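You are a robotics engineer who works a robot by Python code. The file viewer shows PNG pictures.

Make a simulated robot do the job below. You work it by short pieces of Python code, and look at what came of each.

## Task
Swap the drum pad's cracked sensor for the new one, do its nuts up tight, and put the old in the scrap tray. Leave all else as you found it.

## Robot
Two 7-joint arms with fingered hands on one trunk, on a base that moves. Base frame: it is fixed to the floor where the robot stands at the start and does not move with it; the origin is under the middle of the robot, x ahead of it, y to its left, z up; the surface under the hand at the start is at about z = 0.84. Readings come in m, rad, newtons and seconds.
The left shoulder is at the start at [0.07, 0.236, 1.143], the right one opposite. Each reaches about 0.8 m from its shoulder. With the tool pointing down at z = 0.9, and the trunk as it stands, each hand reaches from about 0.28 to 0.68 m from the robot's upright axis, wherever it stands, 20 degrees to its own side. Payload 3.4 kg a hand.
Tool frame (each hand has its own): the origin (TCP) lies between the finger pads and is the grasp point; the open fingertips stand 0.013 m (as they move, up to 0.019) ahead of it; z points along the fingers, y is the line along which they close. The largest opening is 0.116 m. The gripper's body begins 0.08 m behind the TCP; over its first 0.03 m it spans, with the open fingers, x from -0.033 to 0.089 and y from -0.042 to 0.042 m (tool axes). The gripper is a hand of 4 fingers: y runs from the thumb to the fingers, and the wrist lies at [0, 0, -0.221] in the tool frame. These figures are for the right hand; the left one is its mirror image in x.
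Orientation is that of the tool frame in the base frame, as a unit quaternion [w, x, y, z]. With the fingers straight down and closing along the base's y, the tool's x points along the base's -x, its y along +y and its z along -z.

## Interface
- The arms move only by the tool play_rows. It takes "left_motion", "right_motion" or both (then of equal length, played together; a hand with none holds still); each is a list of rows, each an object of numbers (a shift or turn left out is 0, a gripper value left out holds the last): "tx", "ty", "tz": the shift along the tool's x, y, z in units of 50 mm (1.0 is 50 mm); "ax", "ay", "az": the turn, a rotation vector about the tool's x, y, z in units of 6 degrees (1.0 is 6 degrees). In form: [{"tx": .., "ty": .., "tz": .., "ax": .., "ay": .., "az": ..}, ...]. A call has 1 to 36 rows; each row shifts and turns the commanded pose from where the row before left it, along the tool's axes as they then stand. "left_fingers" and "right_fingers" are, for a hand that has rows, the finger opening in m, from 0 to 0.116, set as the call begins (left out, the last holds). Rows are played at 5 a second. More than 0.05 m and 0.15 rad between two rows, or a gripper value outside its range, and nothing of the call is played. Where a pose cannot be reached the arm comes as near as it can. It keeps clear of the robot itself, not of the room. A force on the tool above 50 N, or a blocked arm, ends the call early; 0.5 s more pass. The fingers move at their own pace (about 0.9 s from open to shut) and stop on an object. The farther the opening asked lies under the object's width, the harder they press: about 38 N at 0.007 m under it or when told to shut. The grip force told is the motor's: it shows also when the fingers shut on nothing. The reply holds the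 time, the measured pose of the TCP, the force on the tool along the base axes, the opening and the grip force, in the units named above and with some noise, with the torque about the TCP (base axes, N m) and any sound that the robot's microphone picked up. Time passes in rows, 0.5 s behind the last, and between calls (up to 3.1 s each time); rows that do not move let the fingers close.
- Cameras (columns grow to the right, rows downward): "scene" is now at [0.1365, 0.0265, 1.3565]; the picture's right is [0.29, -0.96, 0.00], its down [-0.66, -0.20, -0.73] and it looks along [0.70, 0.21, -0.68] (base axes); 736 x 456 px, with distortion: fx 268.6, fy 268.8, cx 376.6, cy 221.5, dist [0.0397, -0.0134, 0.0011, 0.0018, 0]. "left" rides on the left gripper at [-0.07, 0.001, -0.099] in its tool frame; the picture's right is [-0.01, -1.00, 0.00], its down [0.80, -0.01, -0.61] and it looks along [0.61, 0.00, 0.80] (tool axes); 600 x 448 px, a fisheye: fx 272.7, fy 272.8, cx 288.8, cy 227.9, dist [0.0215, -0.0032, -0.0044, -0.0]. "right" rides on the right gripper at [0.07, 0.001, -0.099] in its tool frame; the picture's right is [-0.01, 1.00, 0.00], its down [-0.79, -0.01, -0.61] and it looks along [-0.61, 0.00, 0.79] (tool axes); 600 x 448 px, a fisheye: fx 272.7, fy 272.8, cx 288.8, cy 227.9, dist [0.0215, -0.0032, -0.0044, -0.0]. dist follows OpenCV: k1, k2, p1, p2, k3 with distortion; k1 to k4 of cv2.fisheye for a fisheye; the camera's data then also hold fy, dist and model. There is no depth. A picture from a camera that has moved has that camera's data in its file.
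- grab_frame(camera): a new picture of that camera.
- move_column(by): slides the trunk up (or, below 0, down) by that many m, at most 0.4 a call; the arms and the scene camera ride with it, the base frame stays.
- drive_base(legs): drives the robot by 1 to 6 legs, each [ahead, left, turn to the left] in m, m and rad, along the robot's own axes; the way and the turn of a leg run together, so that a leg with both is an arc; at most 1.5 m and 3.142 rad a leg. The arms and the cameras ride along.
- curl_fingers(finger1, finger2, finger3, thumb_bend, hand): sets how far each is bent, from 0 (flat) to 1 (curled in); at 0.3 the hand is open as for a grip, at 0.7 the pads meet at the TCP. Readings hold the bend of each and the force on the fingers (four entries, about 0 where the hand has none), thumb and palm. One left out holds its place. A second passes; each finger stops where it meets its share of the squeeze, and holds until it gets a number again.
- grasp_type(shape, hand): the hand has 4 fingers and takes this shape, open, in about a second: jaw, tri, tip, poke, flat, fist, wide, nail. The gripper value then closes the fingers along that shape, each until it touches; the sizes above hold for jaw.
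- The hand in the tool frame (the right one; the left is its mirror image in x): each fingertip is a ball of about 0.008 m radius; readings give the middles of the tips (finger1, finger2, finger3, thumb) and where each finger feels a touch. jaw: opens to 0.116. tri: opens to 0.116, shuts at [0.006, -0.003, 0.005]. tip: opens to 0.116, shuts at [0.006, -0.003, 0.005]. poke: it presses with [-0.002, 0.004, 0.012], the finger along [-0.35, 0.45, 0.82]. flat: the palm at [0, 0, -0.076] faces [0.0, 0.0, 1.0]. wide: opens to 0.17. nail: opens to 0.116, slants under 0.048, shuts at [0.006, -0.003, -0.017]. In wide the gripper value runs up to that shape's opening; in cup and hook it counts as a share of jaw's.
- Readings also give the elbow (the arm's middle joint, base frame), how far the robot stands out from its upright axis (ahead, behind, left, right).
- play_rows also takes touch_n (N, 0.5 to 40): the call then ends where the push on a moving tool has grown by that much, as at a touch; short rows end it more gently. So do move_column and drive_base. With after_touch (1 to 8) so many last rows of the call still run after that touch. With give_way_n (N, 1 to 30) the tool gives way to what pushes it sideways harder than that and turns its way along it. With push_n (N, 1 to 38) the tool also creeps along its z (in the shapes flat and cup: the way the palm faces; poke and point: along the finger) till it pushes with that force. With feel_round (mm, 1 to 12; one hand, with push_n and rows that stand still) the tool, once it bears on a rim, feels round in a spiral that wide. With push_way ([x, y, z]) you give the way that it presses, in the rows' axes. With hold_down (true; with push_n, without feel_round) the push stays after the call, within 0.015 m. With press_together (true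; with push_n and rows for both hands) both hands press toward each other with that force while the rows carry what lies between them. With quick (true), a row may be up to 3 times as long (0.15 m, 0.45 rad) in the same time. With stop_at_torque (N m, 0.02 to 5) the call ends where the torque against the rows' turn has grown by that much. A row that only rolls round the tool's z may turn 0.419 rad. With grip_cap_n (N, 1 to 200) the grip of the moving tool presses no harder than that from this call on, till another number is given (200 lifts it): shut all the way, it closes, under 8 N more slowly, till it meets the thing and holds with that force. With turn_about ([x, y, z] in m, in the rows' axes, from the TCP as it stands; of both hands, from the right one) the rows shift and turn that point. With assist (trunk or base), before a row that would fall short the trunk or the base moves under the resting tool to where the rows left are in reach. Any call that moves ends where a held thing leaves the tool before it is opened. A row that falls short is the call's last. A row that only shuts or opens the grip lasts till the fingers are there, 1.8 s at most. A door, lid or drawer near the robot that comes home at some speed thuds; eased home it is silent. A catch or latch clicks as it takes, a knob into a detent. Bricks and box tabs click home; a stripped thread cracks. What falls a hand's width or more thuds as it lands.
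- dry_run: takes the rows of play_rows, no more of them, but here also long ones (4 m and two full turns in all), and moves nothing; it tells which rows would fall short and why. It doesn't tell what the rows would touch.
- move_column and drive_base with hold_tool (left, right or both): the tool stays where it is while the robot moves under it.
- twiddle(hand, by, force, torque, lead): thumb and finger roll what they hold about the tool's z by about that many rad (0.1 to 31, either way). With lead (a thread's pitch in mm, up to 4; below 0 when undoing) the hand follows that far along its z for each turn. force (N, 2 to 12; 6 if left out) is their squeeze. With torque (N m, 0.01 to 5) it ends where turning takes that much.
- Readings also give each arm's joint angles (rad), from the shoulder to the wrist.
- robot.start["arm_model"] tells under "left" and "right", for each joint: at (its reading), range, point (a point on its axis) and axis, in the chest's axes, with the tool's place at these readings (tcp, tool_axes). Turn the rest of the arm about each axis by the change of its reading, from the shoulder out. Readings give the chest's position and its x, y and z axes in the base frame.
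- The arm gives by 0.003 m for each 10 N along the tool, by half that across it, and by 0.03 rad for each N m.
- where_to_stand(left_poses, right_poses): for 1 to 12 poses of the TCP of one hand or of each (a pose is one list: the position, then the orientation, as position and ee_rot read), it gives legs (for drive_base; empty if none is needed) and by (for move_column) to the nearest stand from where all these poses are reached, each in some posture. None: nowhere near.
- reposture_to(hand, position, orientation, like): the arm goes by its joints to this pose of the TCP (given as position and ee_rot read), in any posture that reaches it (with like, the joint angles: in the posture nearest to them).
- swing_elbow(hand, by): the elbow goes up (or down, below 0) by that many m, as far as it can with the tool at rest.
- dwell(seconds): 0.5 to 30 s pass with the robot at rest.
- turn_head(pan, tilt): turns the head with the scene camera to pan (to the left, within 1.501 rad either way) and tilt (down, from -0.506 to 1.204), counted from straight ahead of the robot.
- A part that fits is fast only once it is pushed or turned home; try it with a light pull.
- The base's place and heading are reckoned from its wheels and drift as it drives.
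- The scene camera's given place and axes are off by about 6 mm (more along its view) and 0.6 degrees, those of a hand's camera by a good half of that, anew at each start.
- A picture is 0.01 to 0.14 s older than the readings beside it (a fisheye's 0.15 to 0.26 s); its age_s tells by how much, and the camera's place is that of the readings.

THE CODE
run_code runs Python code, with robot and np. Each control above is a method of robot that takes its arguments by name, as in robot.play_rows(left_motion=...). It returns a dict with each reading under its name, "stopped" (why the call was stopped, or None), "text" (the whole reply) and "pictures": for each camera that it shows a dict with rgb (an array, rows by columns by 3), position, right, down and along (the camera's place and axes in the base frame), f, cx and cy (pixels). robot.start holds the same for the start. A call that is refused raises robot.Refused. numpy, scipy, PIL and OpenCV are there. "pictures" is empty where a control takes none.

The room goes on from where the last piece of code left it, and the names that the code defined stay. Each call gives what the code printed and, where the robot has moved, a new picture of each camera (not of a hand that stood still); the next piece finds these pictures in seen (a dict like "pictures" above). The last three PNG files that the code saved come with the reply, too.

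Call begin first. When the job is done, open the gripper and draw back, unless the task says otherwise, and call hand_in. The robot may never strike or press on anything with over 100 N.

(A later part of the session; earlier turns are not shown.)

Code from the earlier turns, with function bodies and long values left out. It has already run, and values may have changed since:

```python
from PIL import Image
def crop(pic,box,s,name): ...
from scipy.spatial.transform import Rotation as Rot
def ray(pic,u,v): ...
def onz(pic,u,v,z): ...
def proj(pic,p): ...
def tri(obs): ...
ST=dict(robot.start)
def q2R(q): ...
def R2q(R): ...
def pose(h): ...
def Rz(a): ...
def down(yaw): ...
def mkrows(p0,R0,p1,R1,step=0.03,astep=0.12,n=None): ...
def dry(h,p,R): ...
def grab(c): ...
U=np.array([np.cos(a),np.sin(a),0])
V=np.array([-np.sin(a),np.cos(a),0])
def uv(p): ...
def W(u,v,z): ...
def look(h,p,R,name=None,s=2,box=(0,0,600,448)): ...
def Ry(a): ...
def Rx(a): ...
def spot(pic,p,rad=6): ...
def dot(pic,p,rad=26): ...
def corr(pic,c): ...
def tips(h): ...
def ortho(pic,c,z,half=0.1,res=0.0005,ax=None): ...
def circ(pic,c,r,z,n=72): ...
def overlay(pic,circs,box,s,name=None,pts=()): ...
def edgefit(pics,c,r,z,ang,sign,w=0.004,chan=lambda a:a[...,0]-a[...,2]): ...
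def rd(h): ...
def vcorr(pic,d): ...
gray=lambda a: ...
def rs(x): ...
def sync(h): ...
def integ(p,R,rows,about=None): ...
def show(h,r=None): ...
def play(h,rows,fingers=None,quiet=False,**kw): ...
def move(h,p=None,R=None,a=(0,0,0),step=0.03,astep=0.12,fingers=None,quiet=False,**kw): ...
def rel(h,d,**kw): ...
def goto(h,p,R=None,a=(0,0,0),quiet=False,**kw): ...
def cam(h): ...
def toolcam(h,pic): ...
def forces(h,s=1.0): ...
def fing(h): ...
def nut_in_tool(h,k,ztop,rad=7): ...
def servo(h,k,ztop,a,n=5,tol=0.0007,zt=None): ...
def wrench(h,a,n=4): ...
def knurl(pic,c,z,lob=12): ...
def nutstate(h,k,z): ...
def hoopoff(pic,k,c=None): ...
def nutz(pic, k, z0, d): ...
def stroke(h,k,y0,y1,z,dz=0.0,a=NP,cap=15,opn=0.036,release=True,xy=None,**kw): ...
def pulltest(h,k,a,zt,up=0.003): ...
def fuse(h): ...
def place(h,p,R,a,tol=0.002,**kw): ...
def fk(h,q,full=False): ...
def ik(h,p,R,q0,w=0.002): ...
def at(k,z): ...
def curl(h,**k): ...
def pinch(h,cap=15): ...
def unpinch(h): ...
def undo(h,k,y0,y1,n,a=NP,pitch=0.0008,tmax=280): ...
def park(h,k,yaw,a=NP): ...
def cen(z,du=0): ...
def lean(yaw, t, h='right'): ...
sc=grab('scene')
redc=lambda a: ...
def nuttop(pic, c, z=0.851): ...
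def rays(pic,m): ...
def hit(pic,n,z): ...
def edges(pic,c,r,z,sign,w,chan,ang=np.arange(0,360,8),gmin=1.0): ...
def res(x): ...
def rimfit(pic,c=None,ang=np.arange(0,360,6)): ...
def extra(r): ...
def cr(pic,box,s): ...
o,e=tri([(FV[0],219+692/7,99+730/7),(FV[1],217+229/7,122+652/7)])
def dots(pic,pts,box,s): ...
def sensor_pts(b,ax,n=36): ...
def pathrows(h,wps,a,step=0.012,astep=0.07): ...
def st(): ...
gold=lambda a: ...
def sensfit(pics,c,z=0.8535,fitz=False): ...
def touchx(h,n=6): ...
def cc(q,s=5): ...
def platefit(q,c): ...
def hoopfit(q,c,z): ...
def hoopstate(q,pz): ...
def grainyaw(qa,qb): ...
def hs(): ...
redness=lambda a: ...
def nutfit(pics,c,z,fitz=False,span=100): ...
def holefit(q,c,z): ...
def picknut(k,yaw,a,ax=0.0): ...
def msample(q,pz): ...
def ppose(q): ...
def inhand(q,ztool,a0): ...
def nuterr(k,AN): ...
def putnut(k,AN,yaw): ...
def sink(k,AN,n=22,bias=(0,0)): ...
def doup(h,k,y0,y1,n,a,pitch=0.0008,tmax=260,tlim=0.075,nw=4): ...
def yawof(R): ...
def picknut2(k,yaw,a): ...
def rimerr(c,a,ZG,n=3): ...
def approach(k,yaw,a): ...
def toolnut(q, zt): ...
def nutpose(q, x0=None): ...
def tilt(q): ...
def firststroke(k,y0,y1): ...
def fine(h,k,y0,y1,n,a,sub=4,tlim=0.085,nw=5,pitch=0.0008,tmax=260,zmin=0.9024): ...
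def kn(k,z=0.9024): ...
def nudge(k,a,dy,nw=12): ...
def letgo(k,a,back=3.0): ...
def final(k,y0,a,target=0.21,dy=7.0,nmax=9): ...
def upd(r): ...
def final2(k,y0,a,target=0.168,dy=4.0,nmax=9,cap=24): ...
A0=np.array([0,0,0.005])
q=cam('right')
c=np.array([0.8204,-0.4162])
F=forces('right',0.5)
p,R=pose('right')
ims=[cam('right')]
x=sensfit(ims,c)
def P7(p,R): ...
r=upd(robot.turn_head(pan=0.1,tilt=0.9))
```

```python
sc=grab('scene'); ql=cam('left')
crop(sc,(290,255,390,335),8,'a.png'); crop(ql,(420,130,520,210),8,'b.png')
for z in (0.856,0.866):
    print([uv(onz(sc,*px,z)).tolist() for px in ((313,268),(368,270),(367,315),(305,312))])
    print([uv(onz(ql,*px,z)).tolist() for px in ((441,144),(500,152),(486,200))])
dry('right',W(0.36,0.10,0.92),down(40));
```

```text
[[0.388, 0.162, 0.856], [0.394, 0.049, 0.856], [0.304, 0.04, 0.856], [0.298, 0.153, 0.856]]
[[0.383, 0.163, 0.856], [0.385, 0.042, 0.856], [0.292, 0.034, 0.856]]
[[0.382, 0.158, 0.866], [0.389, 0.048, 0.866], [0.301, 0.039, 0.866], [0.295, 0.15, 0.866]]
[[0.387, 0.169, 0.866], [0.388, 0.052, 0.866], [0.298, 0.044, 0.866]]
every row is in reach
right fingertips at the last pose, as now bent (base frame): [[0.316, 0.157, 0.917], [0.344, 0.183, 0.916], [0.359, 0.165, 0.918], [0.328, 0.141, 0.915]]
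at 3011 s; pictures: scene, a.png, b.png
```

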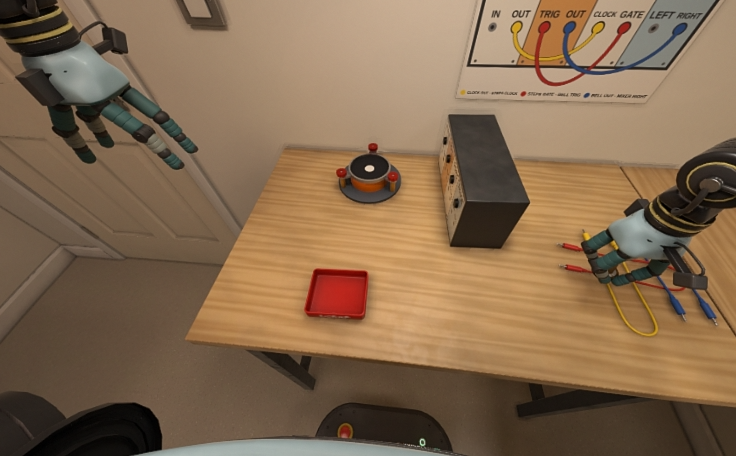

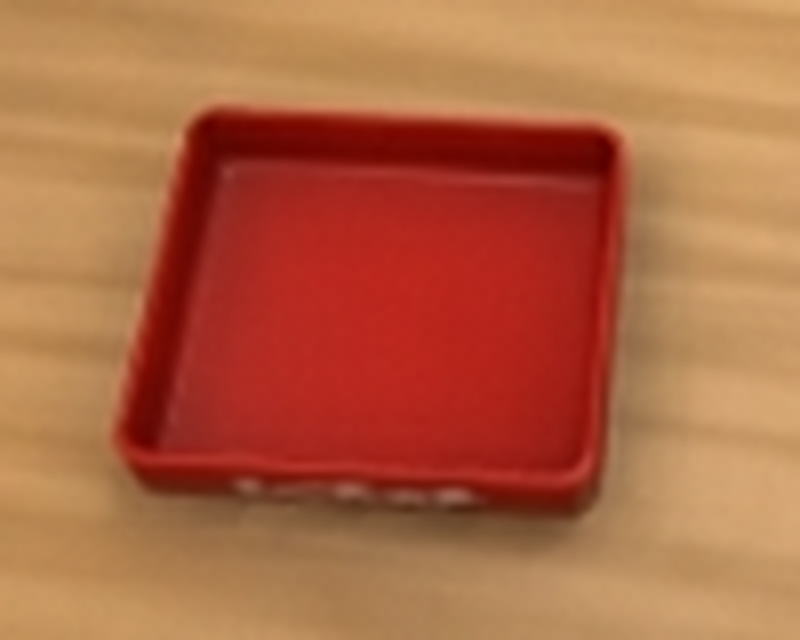

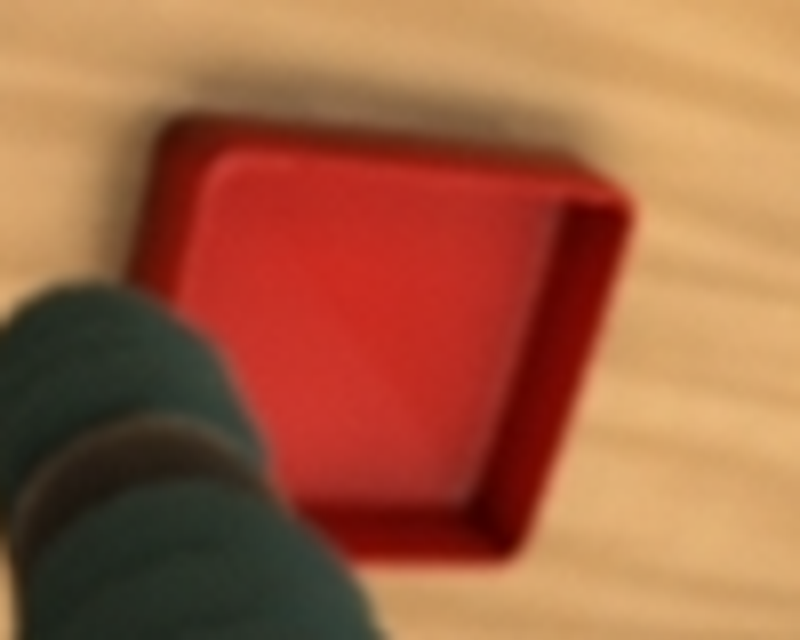

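```python
goto('right',W(0.38,-0.30,0.91),down(14),a=A0,step=0.015,quiet=True)
goto('right',W(0.36,-0.05,0.915),down(14),a=A0,step=0.015,quiet=True); print(ST['right_finger forces'],ST['right_joint angles'])
goto('right',W(0.342,0.099,0.915),down(14),a=A0,step=0.012); print(ST['right_finger forces'],ST['right_joint angles'],ST['right_elbow'])
q=cam('right')
# finger outline in the near pair's plane
p,R=pose('right'); o=np.array(q['position'])
for px in ((255,178),(228,193),(160,228),(312,183),(338,196),(418,217)):
    _,dv=ray(q,*px); ot=R.T@(o-p); dt=R.T@dv; s=(0.019-ot[0])/dt[0]; print(px,(ot+s*dt).round(3))
```

```text
[7.6, 15.9, 5.8, 0.0, 15.5, 0.0] [1.105, 0.459, -1.154, 2.094, -1.852, 1.936, 3.012]
right t=3021.0 p=[0.3567 0.0396 0.9206] yaw=14.0 z=[-0.002 -0.002] F=[0.1, -0.7, -0.6] T=[-0.01, 0.01, 0.0] open=0.0152 g=12.4 | right hand out of reach, approached as far as the arm can: row 3 (row 3: joint 6, 7 at its end (1 is at the shoulder); short by 0.01 m and 0.0 rad)
Traceback (most recent call last):
  File "code141", line 3, in <module>
    goto('right',W(0.342,0.099,0.915),down(14),a=A0,step=0.012); print(ST['right_finger forces'],ST['right_joint angles'],ST['right_elbow'])
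    ~~~~^^^^^^^^^^^^^^^^^^^^^^^^^^^^^^^^^^^^^^^^^^^^^^^^^^^^^^^
  File "code18", line 46, in goto
    if r.get('stopped') or 'short' in r['text']: raise RuntimeError('goto stopped')
                                                 ^^^^^^^^^^^^^^^^^^^^^^^^^^^^^^^^^^
RuntimeError: goto stopped
at 3021 s; pictures: scene, right
```

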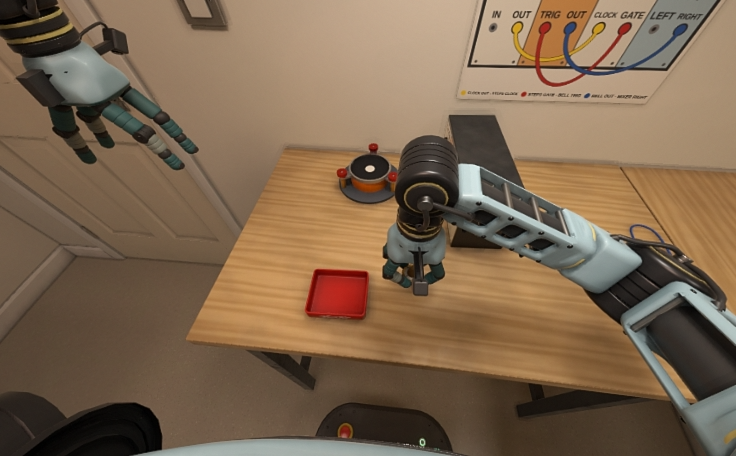

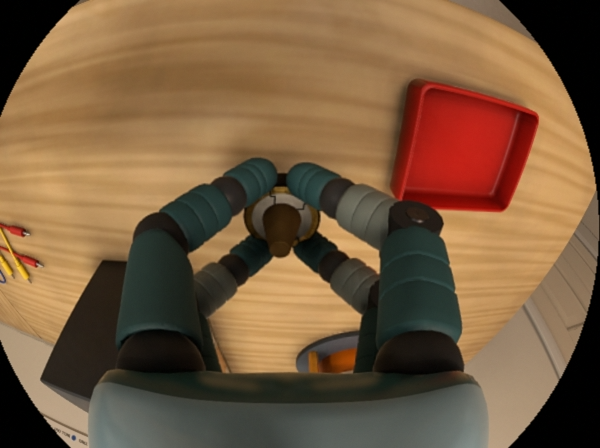

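```python
sync('right')
goto('right',W(0.345,-0.03,0.92),down(100),a=A0,step=0.01,astep=0.08,quiet=True); print(ST['right_joint angles'])
goto('right',W(0.342,0.04,0.92),down(150),a=A0,step=0.01,astep=0.08,quiet=True); print(ST['right_joint angles'])
goto('right',W(0.342,0.099,0.92),down(194),a=A0,step=0.01,astep=0.08); print(ST['right_finger forces'],ST['right_joint angles'],ST['right_elbow'])
q=cam('right')
p,R=pose('right'); o=np.array(q['position'])
for px in ((255,178),(228,193),(160,228),(312,183),(338,196),(418,217)):
    _,dv=ray(q,*px); ot=R.T@(o-p); dt=R.T@dv; s=(0.019-ot[0])/dt[0]; print(px,(ot+s*dt).round(3))
```

```text
[1.375, 0.456, -1.396, 2.1, -1.682, 1.73, 1.63]
[1.426, 0.197, -1.449, 1.899, -1.682, 1.7, 0.824]
at [0.3165 0.1608 0.9204] err [-1.4  0.6  0.4] right t=3035.4 p=[0.3165 0.1608 0.9254] yaw=-166.0 z=[ 0.002 -0.004] F=[0.4, -0.7, -0.8] T=[0.0, 0.02, -0.04] open=0.0155 g=12.4
[7.8, 16.1, 6.1, 0.1, 15.7, 0.0] [1.468, -0.012, -1.485, 1.688, -1.669, 1.67, 0.066] [0.3817, -0.1374, 1.1203]
(255, 178) [ 0.019 -0.014  0.007]
(228, 193) [ 0.019 -0.024 -0.006]
(160, 228) [ 0.019 -0.045 -0.029]
(312, 183) [0.019 0.01  0.001]
(338, 196) [ 0.019  0.02  -0.009]
(418, 217) [ 0.019  0.049 -0.023]
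at 3035 s; pictures: scene, right
```

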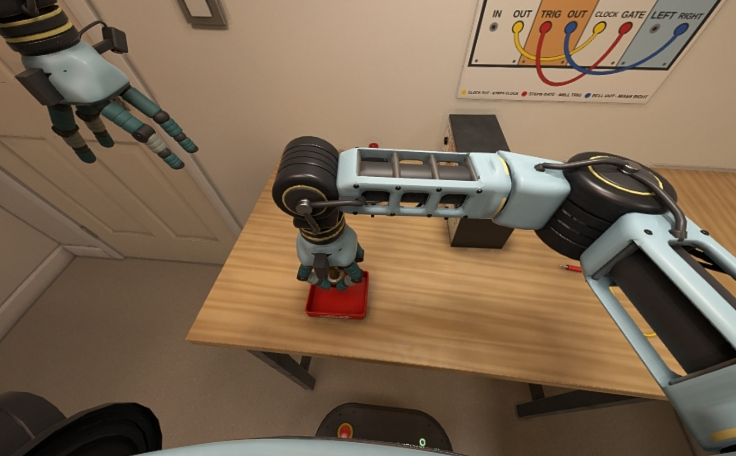

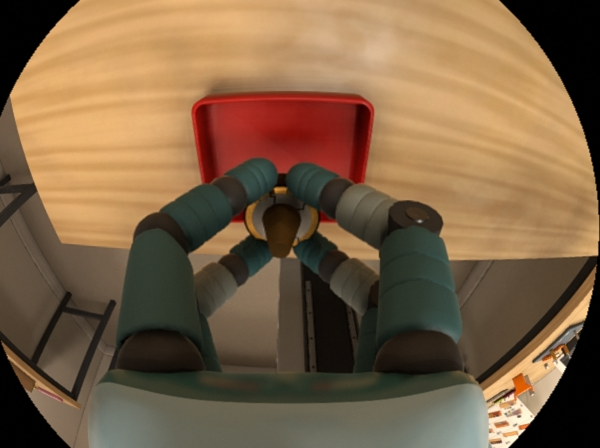

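```python
cs=[onz(q,*px,0.866) for px in ((192,94),(376,95))]; print([uv(x) for x in cs])
vmid=((cs[0]+cs[1])/2)@V; ufar=((cs[0]+cs[1])/2)@U; print(vmid,ufar)
TC=W(ufar-0.045,vmid-0.002,0)
goto('right',TC+[0,0,0.88],a=A0,step=0.008); ims=[cam('right')]
goto('right',TC+[0,0,0.861],a=A0,step=0.003,touch_n=2.0,quiet=True)
r=move('right',TC+[0,0,0.846],a=A0,step=0.001,touch_n=1.5); F=forces('right',0.6); p,R=pose('right'); print(F,(p+R@A0).round(4)); fing('right')
```

```text
[array([0.387, 0.159, 0.866]), array([0.392, 0.051, 0.866])]
0.10488361601251625 0.38943595571937367
at [0.3201 0.1652 0.8799] err [ 0.5  0.7 -0.1] right t=3038.7 p=[0.3201 0.1652 0.8849] yaw=-166.0 z=[ 0.002 -0.004] F=[0.8, 0.7, -0.2] T=[0.01, 0.0, -0.02] open=0.0154 g=12.0
right t=3045.2 p=[0.3193 0.1652 0.8575] yaw=-166.0 z=[ 0.002 -0.002] F=[-0.3, 0.7, 0.2] T=[0.02, -0.03, -0.03] open=0.0152 g=11.9
[ 0.18 -0.09 -0.44] [0.3191 0.1652 0.8527]
   tips [[0.0189, 0.0068, 0.0019], [-0.0185, 0.009, 0.003], [-0.02, -0.0146, 0.0008], [0.0205, -0.0126, 0.0032]] ff [7.6, 16.3, 6.2, 0.1, 16.5, 0.0] bend [0.71, 0.7, 0.66, 0.66] {'right_touch': [[0.0151, 0.005, 0.004], [-0.0148, 0.0054, 0.0031], [-0.0151, -0.0131, 0.0008], [0.0165, -0.0102, 0.0035]]}
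at 3046 s; pictures: scene, right
```

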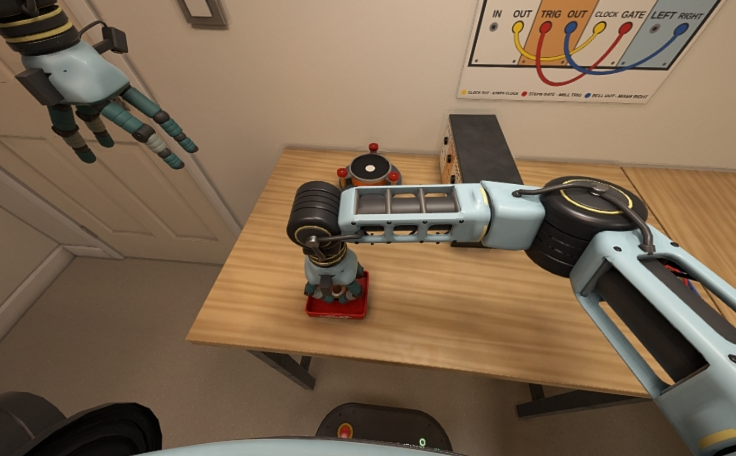

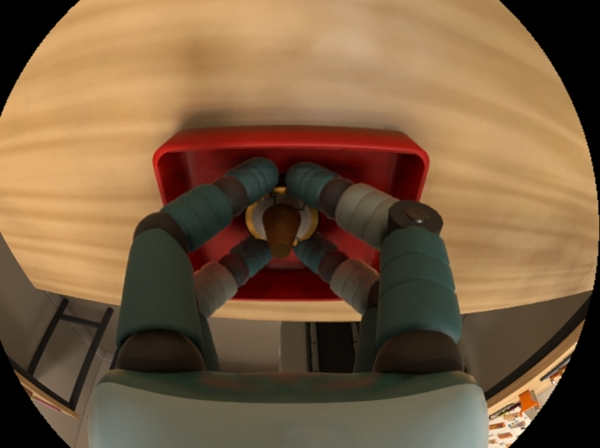

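```python
rel('right',[0,0,-0.0006],quiet=True); print(forces('right',0.5))
play('right',[{}]*5,fingers=0.032,quiet=True); rd('right'); fing('right'); print(ST['right_mean force']); ims=[cam('right')]
rel('right',[0,0,0.004],step=0.002,quiet=True); rd('right'); fing('right'); ims.append(cam('right'))
Image.fromarray(np.hstack([cr(q,(200,120,380,300),4) for q in ims])).save('a.png')
```

```text
[0.28 0.23 0.74]
   tips [[0.02, 0.0242, 0.0048], [-0.0195, 0.0247, 0.0029], [-0.0189, -0.0264, 0.0052], [0.019, -0.0248, 0.004]] ff [0.6, 0.1, 2.4, 0.0, 1.3, 0.0] bend [0.59, 0.59, 0.57, 0.59] {'right_touch': [[0.0183, 0.026, 0.0148], None, [-0.0191, -0.0295, 0.0143], [0.0177, -0.0281, 0.0137]]}
[-0.06, 0.09, 4.87]
   tips [[0.0188, 0.0242, 0.0043], [-0.0195, 0.0247, 0.0029], [-0.0186, -0.0233, 0.0049], [0.0181, -0.0236, 0.0044]] ff [0.0, 0.1, 0.1, 0.0, 0.1, 0.0] bend [0.59, 0.59, 0.59, 0.58] {'right_touch': [[0.0183, 0.026, 0.0148], None, [-0.0191, -0.0295, 0.0143], [0.0177, -0.0281, 0.0137]]}
at 3051 s; pictures: scene, right, a.png
```

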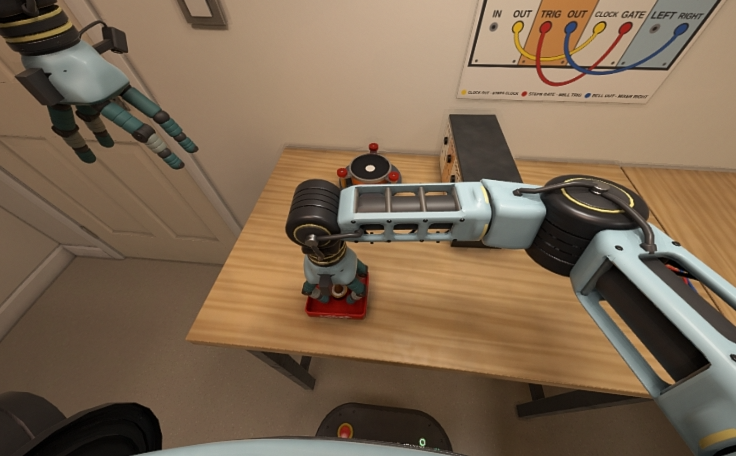

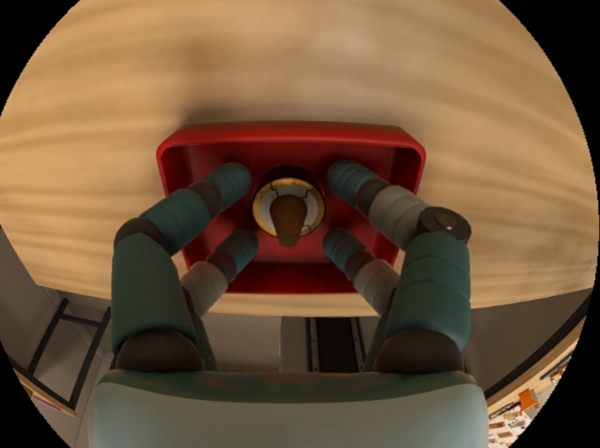

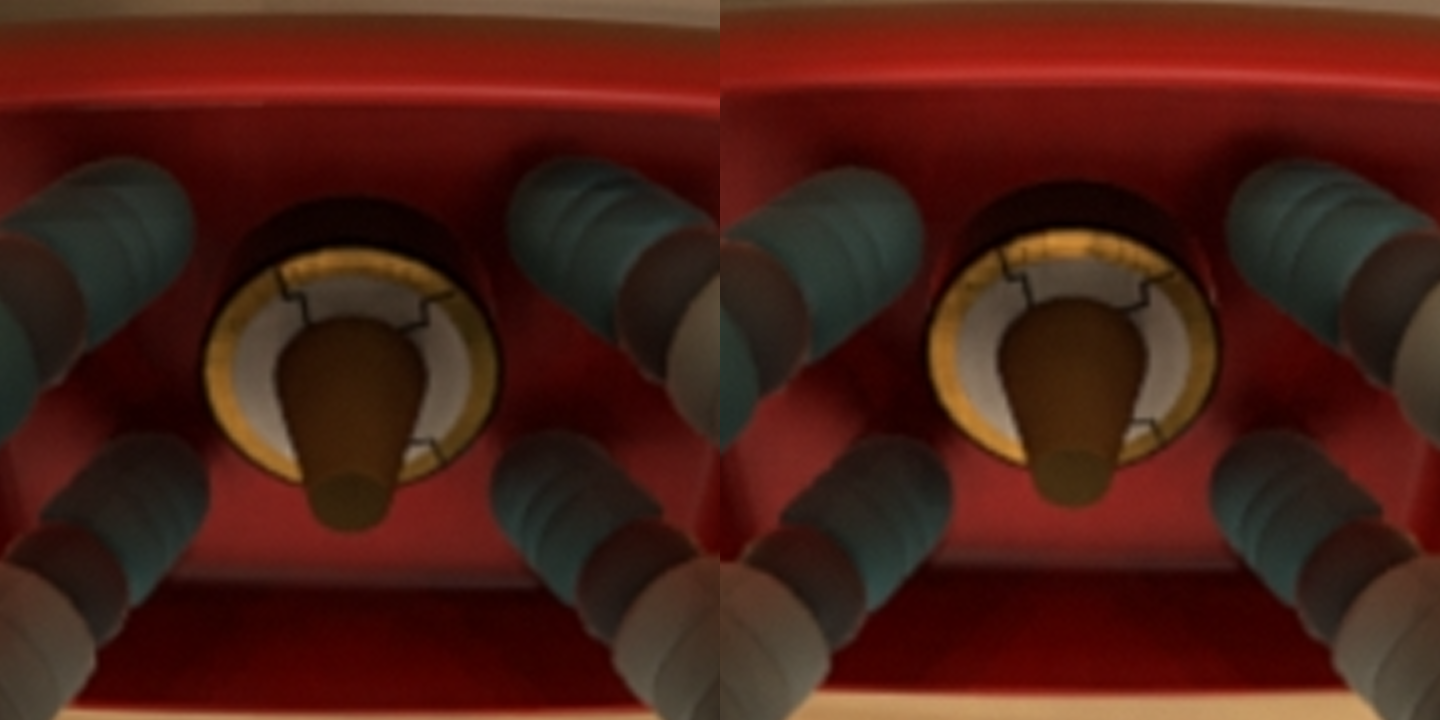

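```python
rel('right',[0,0,0.04],step=0.006,quiet=True); rel('right',[0,0,0.08],step=0.02,quiet=True)
play('right',[{}]*4,fingers=0.116,grip_cap_n=200,quiet=True)
goto('right',W(0.40,0.06,1.02),down(190),step=0.02,quiet=True); q1=cam('right')
goto('right',W(0.33,-0.15,1.06),down(110),step=0.025,quiet=True)
goto('right',W(0.33,-0.36,1.08),down(40),step=0.025,quiet=True)
play('left',[{}]*2,fingers=0.116,grip_cap_n=200,quiet=True)
goto('left',W(0.36,0.36,1.10),down(0),step=0.025,quiet=True)
r=upd(robot.turn_head(pan=0.0,tilt=0.8)); sc=grab('scene')
Image.fromarray(sc['rgb']).resize((1472,912),Image.BICUBIC).save('a.png')
Image.fromarray(q1['rgb']).resize((1200,896),Image.BICUBIC).save('b.png')
for nm in ('S0','S1','S2','S3','S4'):
    v=globals()[nm]; print(nm,type(v), (np.round(v['position'],3),np.round(v['along'],2)) if isinstance(v,dict) and 'position' in v else '')
Image.fromarray(robot.start['pictures']['scene']['rgb']).resize((1472,912),Image.BICUBIC).save('c.png')
```

```text
S0 <class 'dict'> (array([0.136, 0.026, 1.356]), array([ 0.7 ,  0.21, -0.68]))
S1 <class 'dict'> (array([ 0.135, -0.043,  1.37 ]), array([ 0.72, -0.4 , -0.57]))
S2 <class 'dict'> (array([ 0.087, -0.085,  1.37 ]), array([ 0.3 , -0.77, -0.56]))
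S3 <class 'dict'> (array([0.078, 0.092, 1.37 ]), array([ 0.22,  0.79, -0.57]))
S4 <class 'dict'> (array([0.11 , 0.013, 1.323]), array([ 0.35,  0.07, -0.93]))
at 3073 s; pictures: scene, right, left, a.png, b.png, c.png
```

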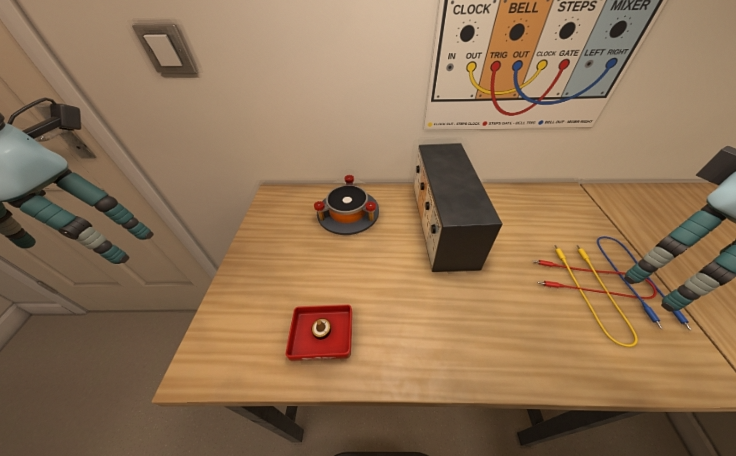

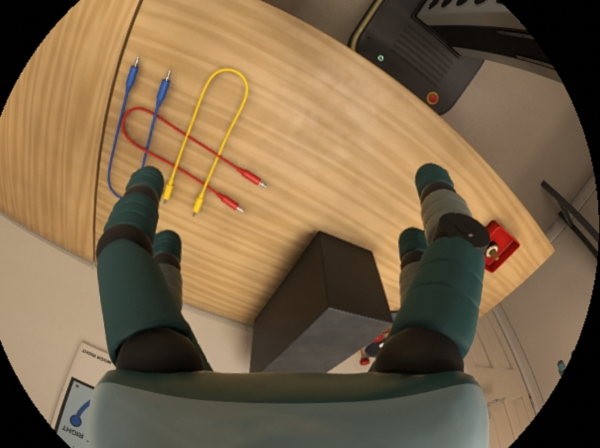

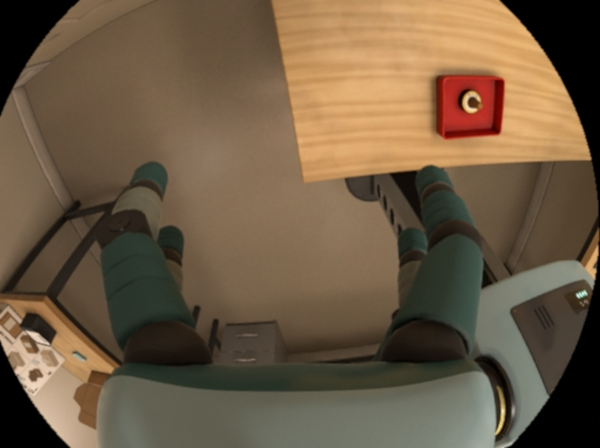

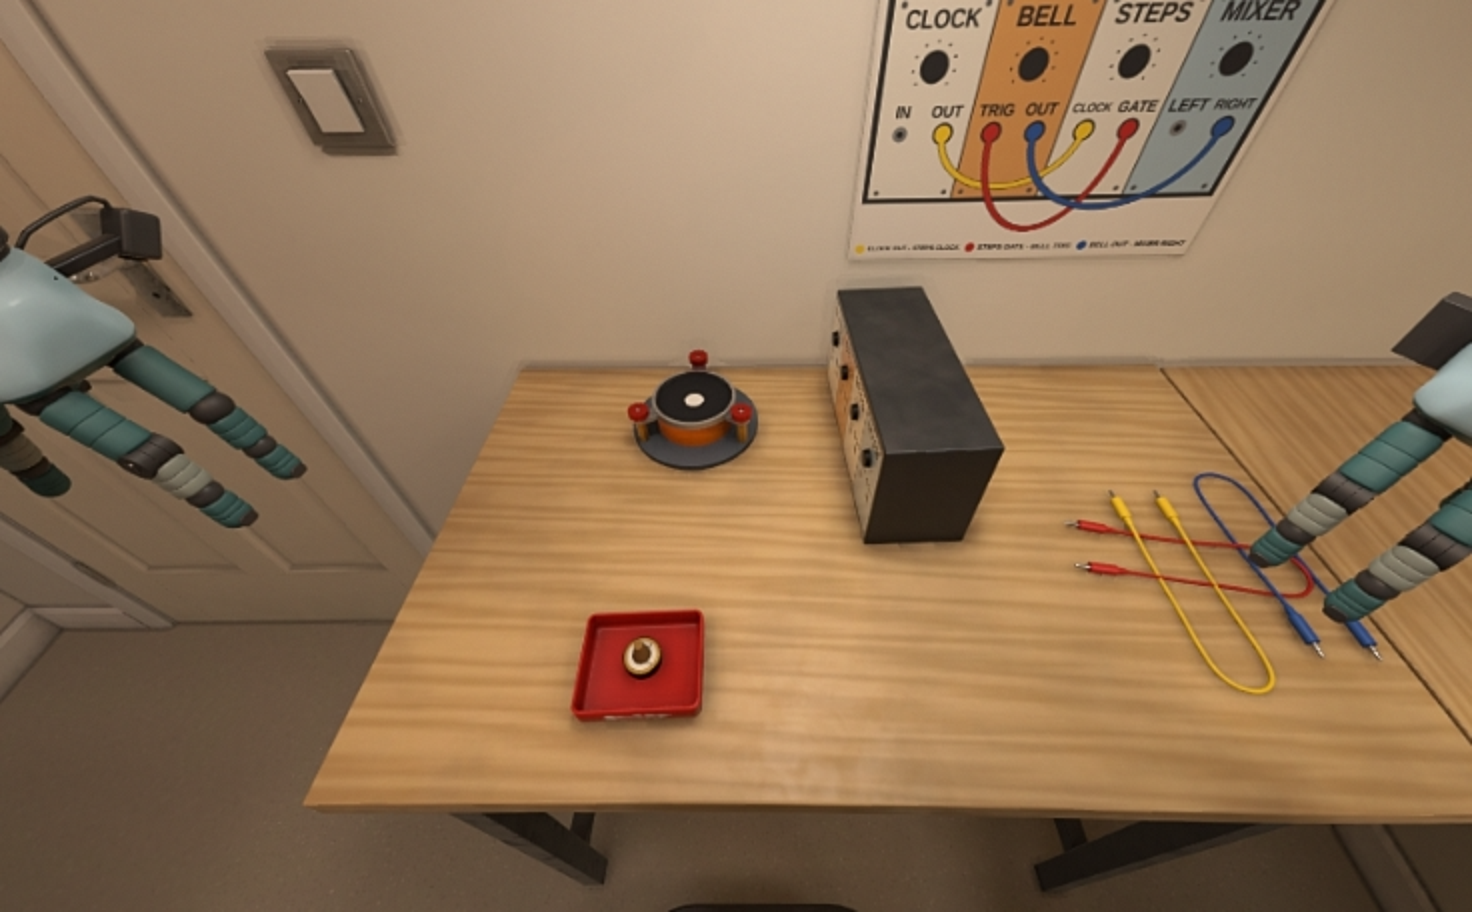

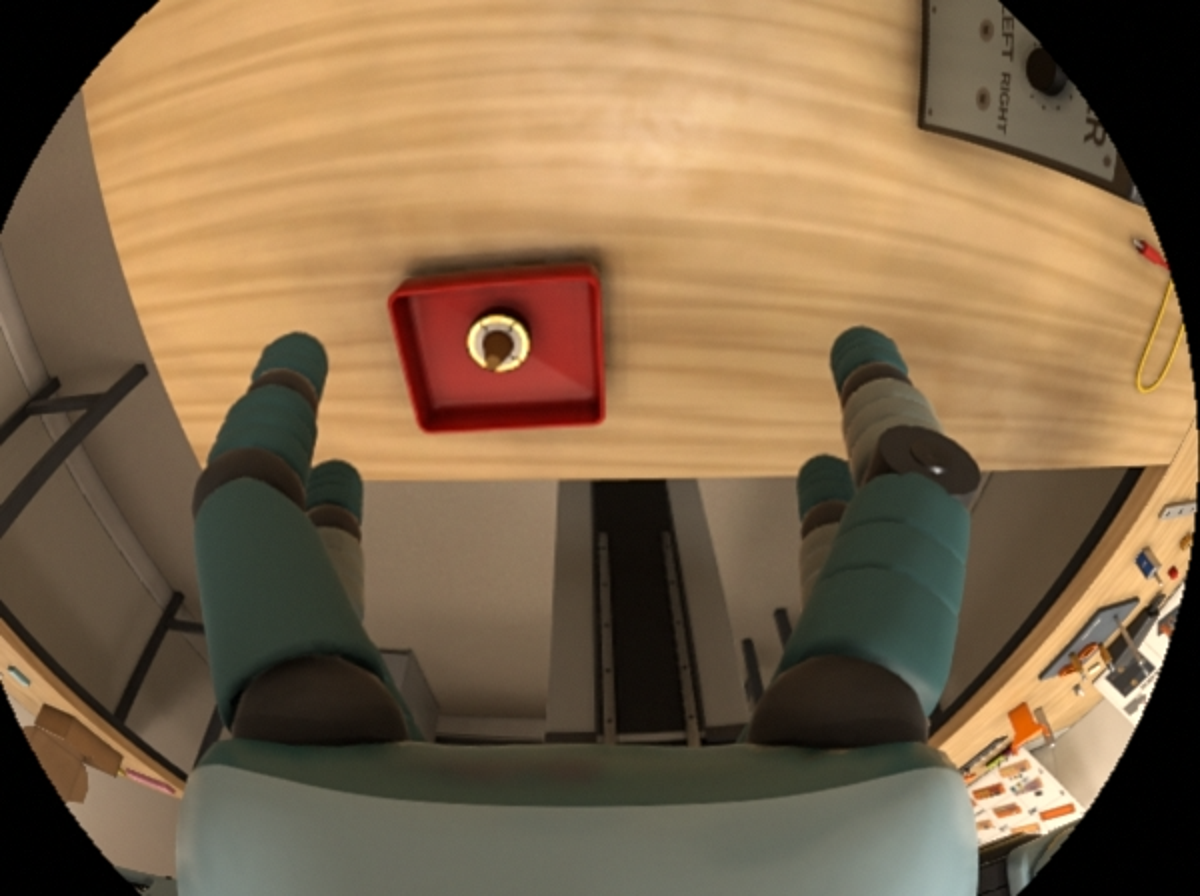

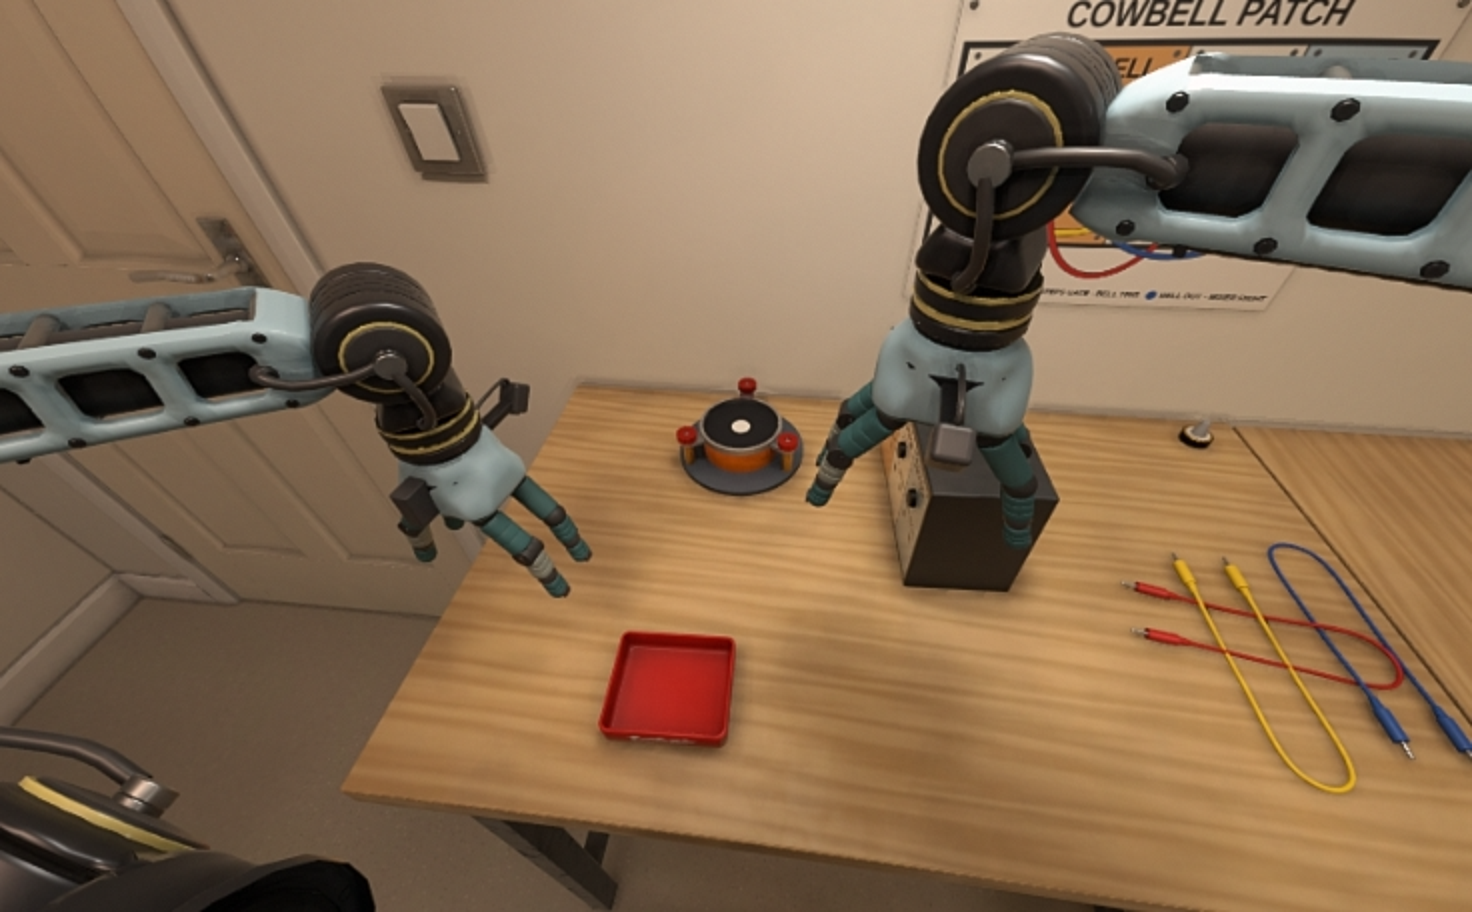

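Request:
hand_in()

```text
Handed in.
```

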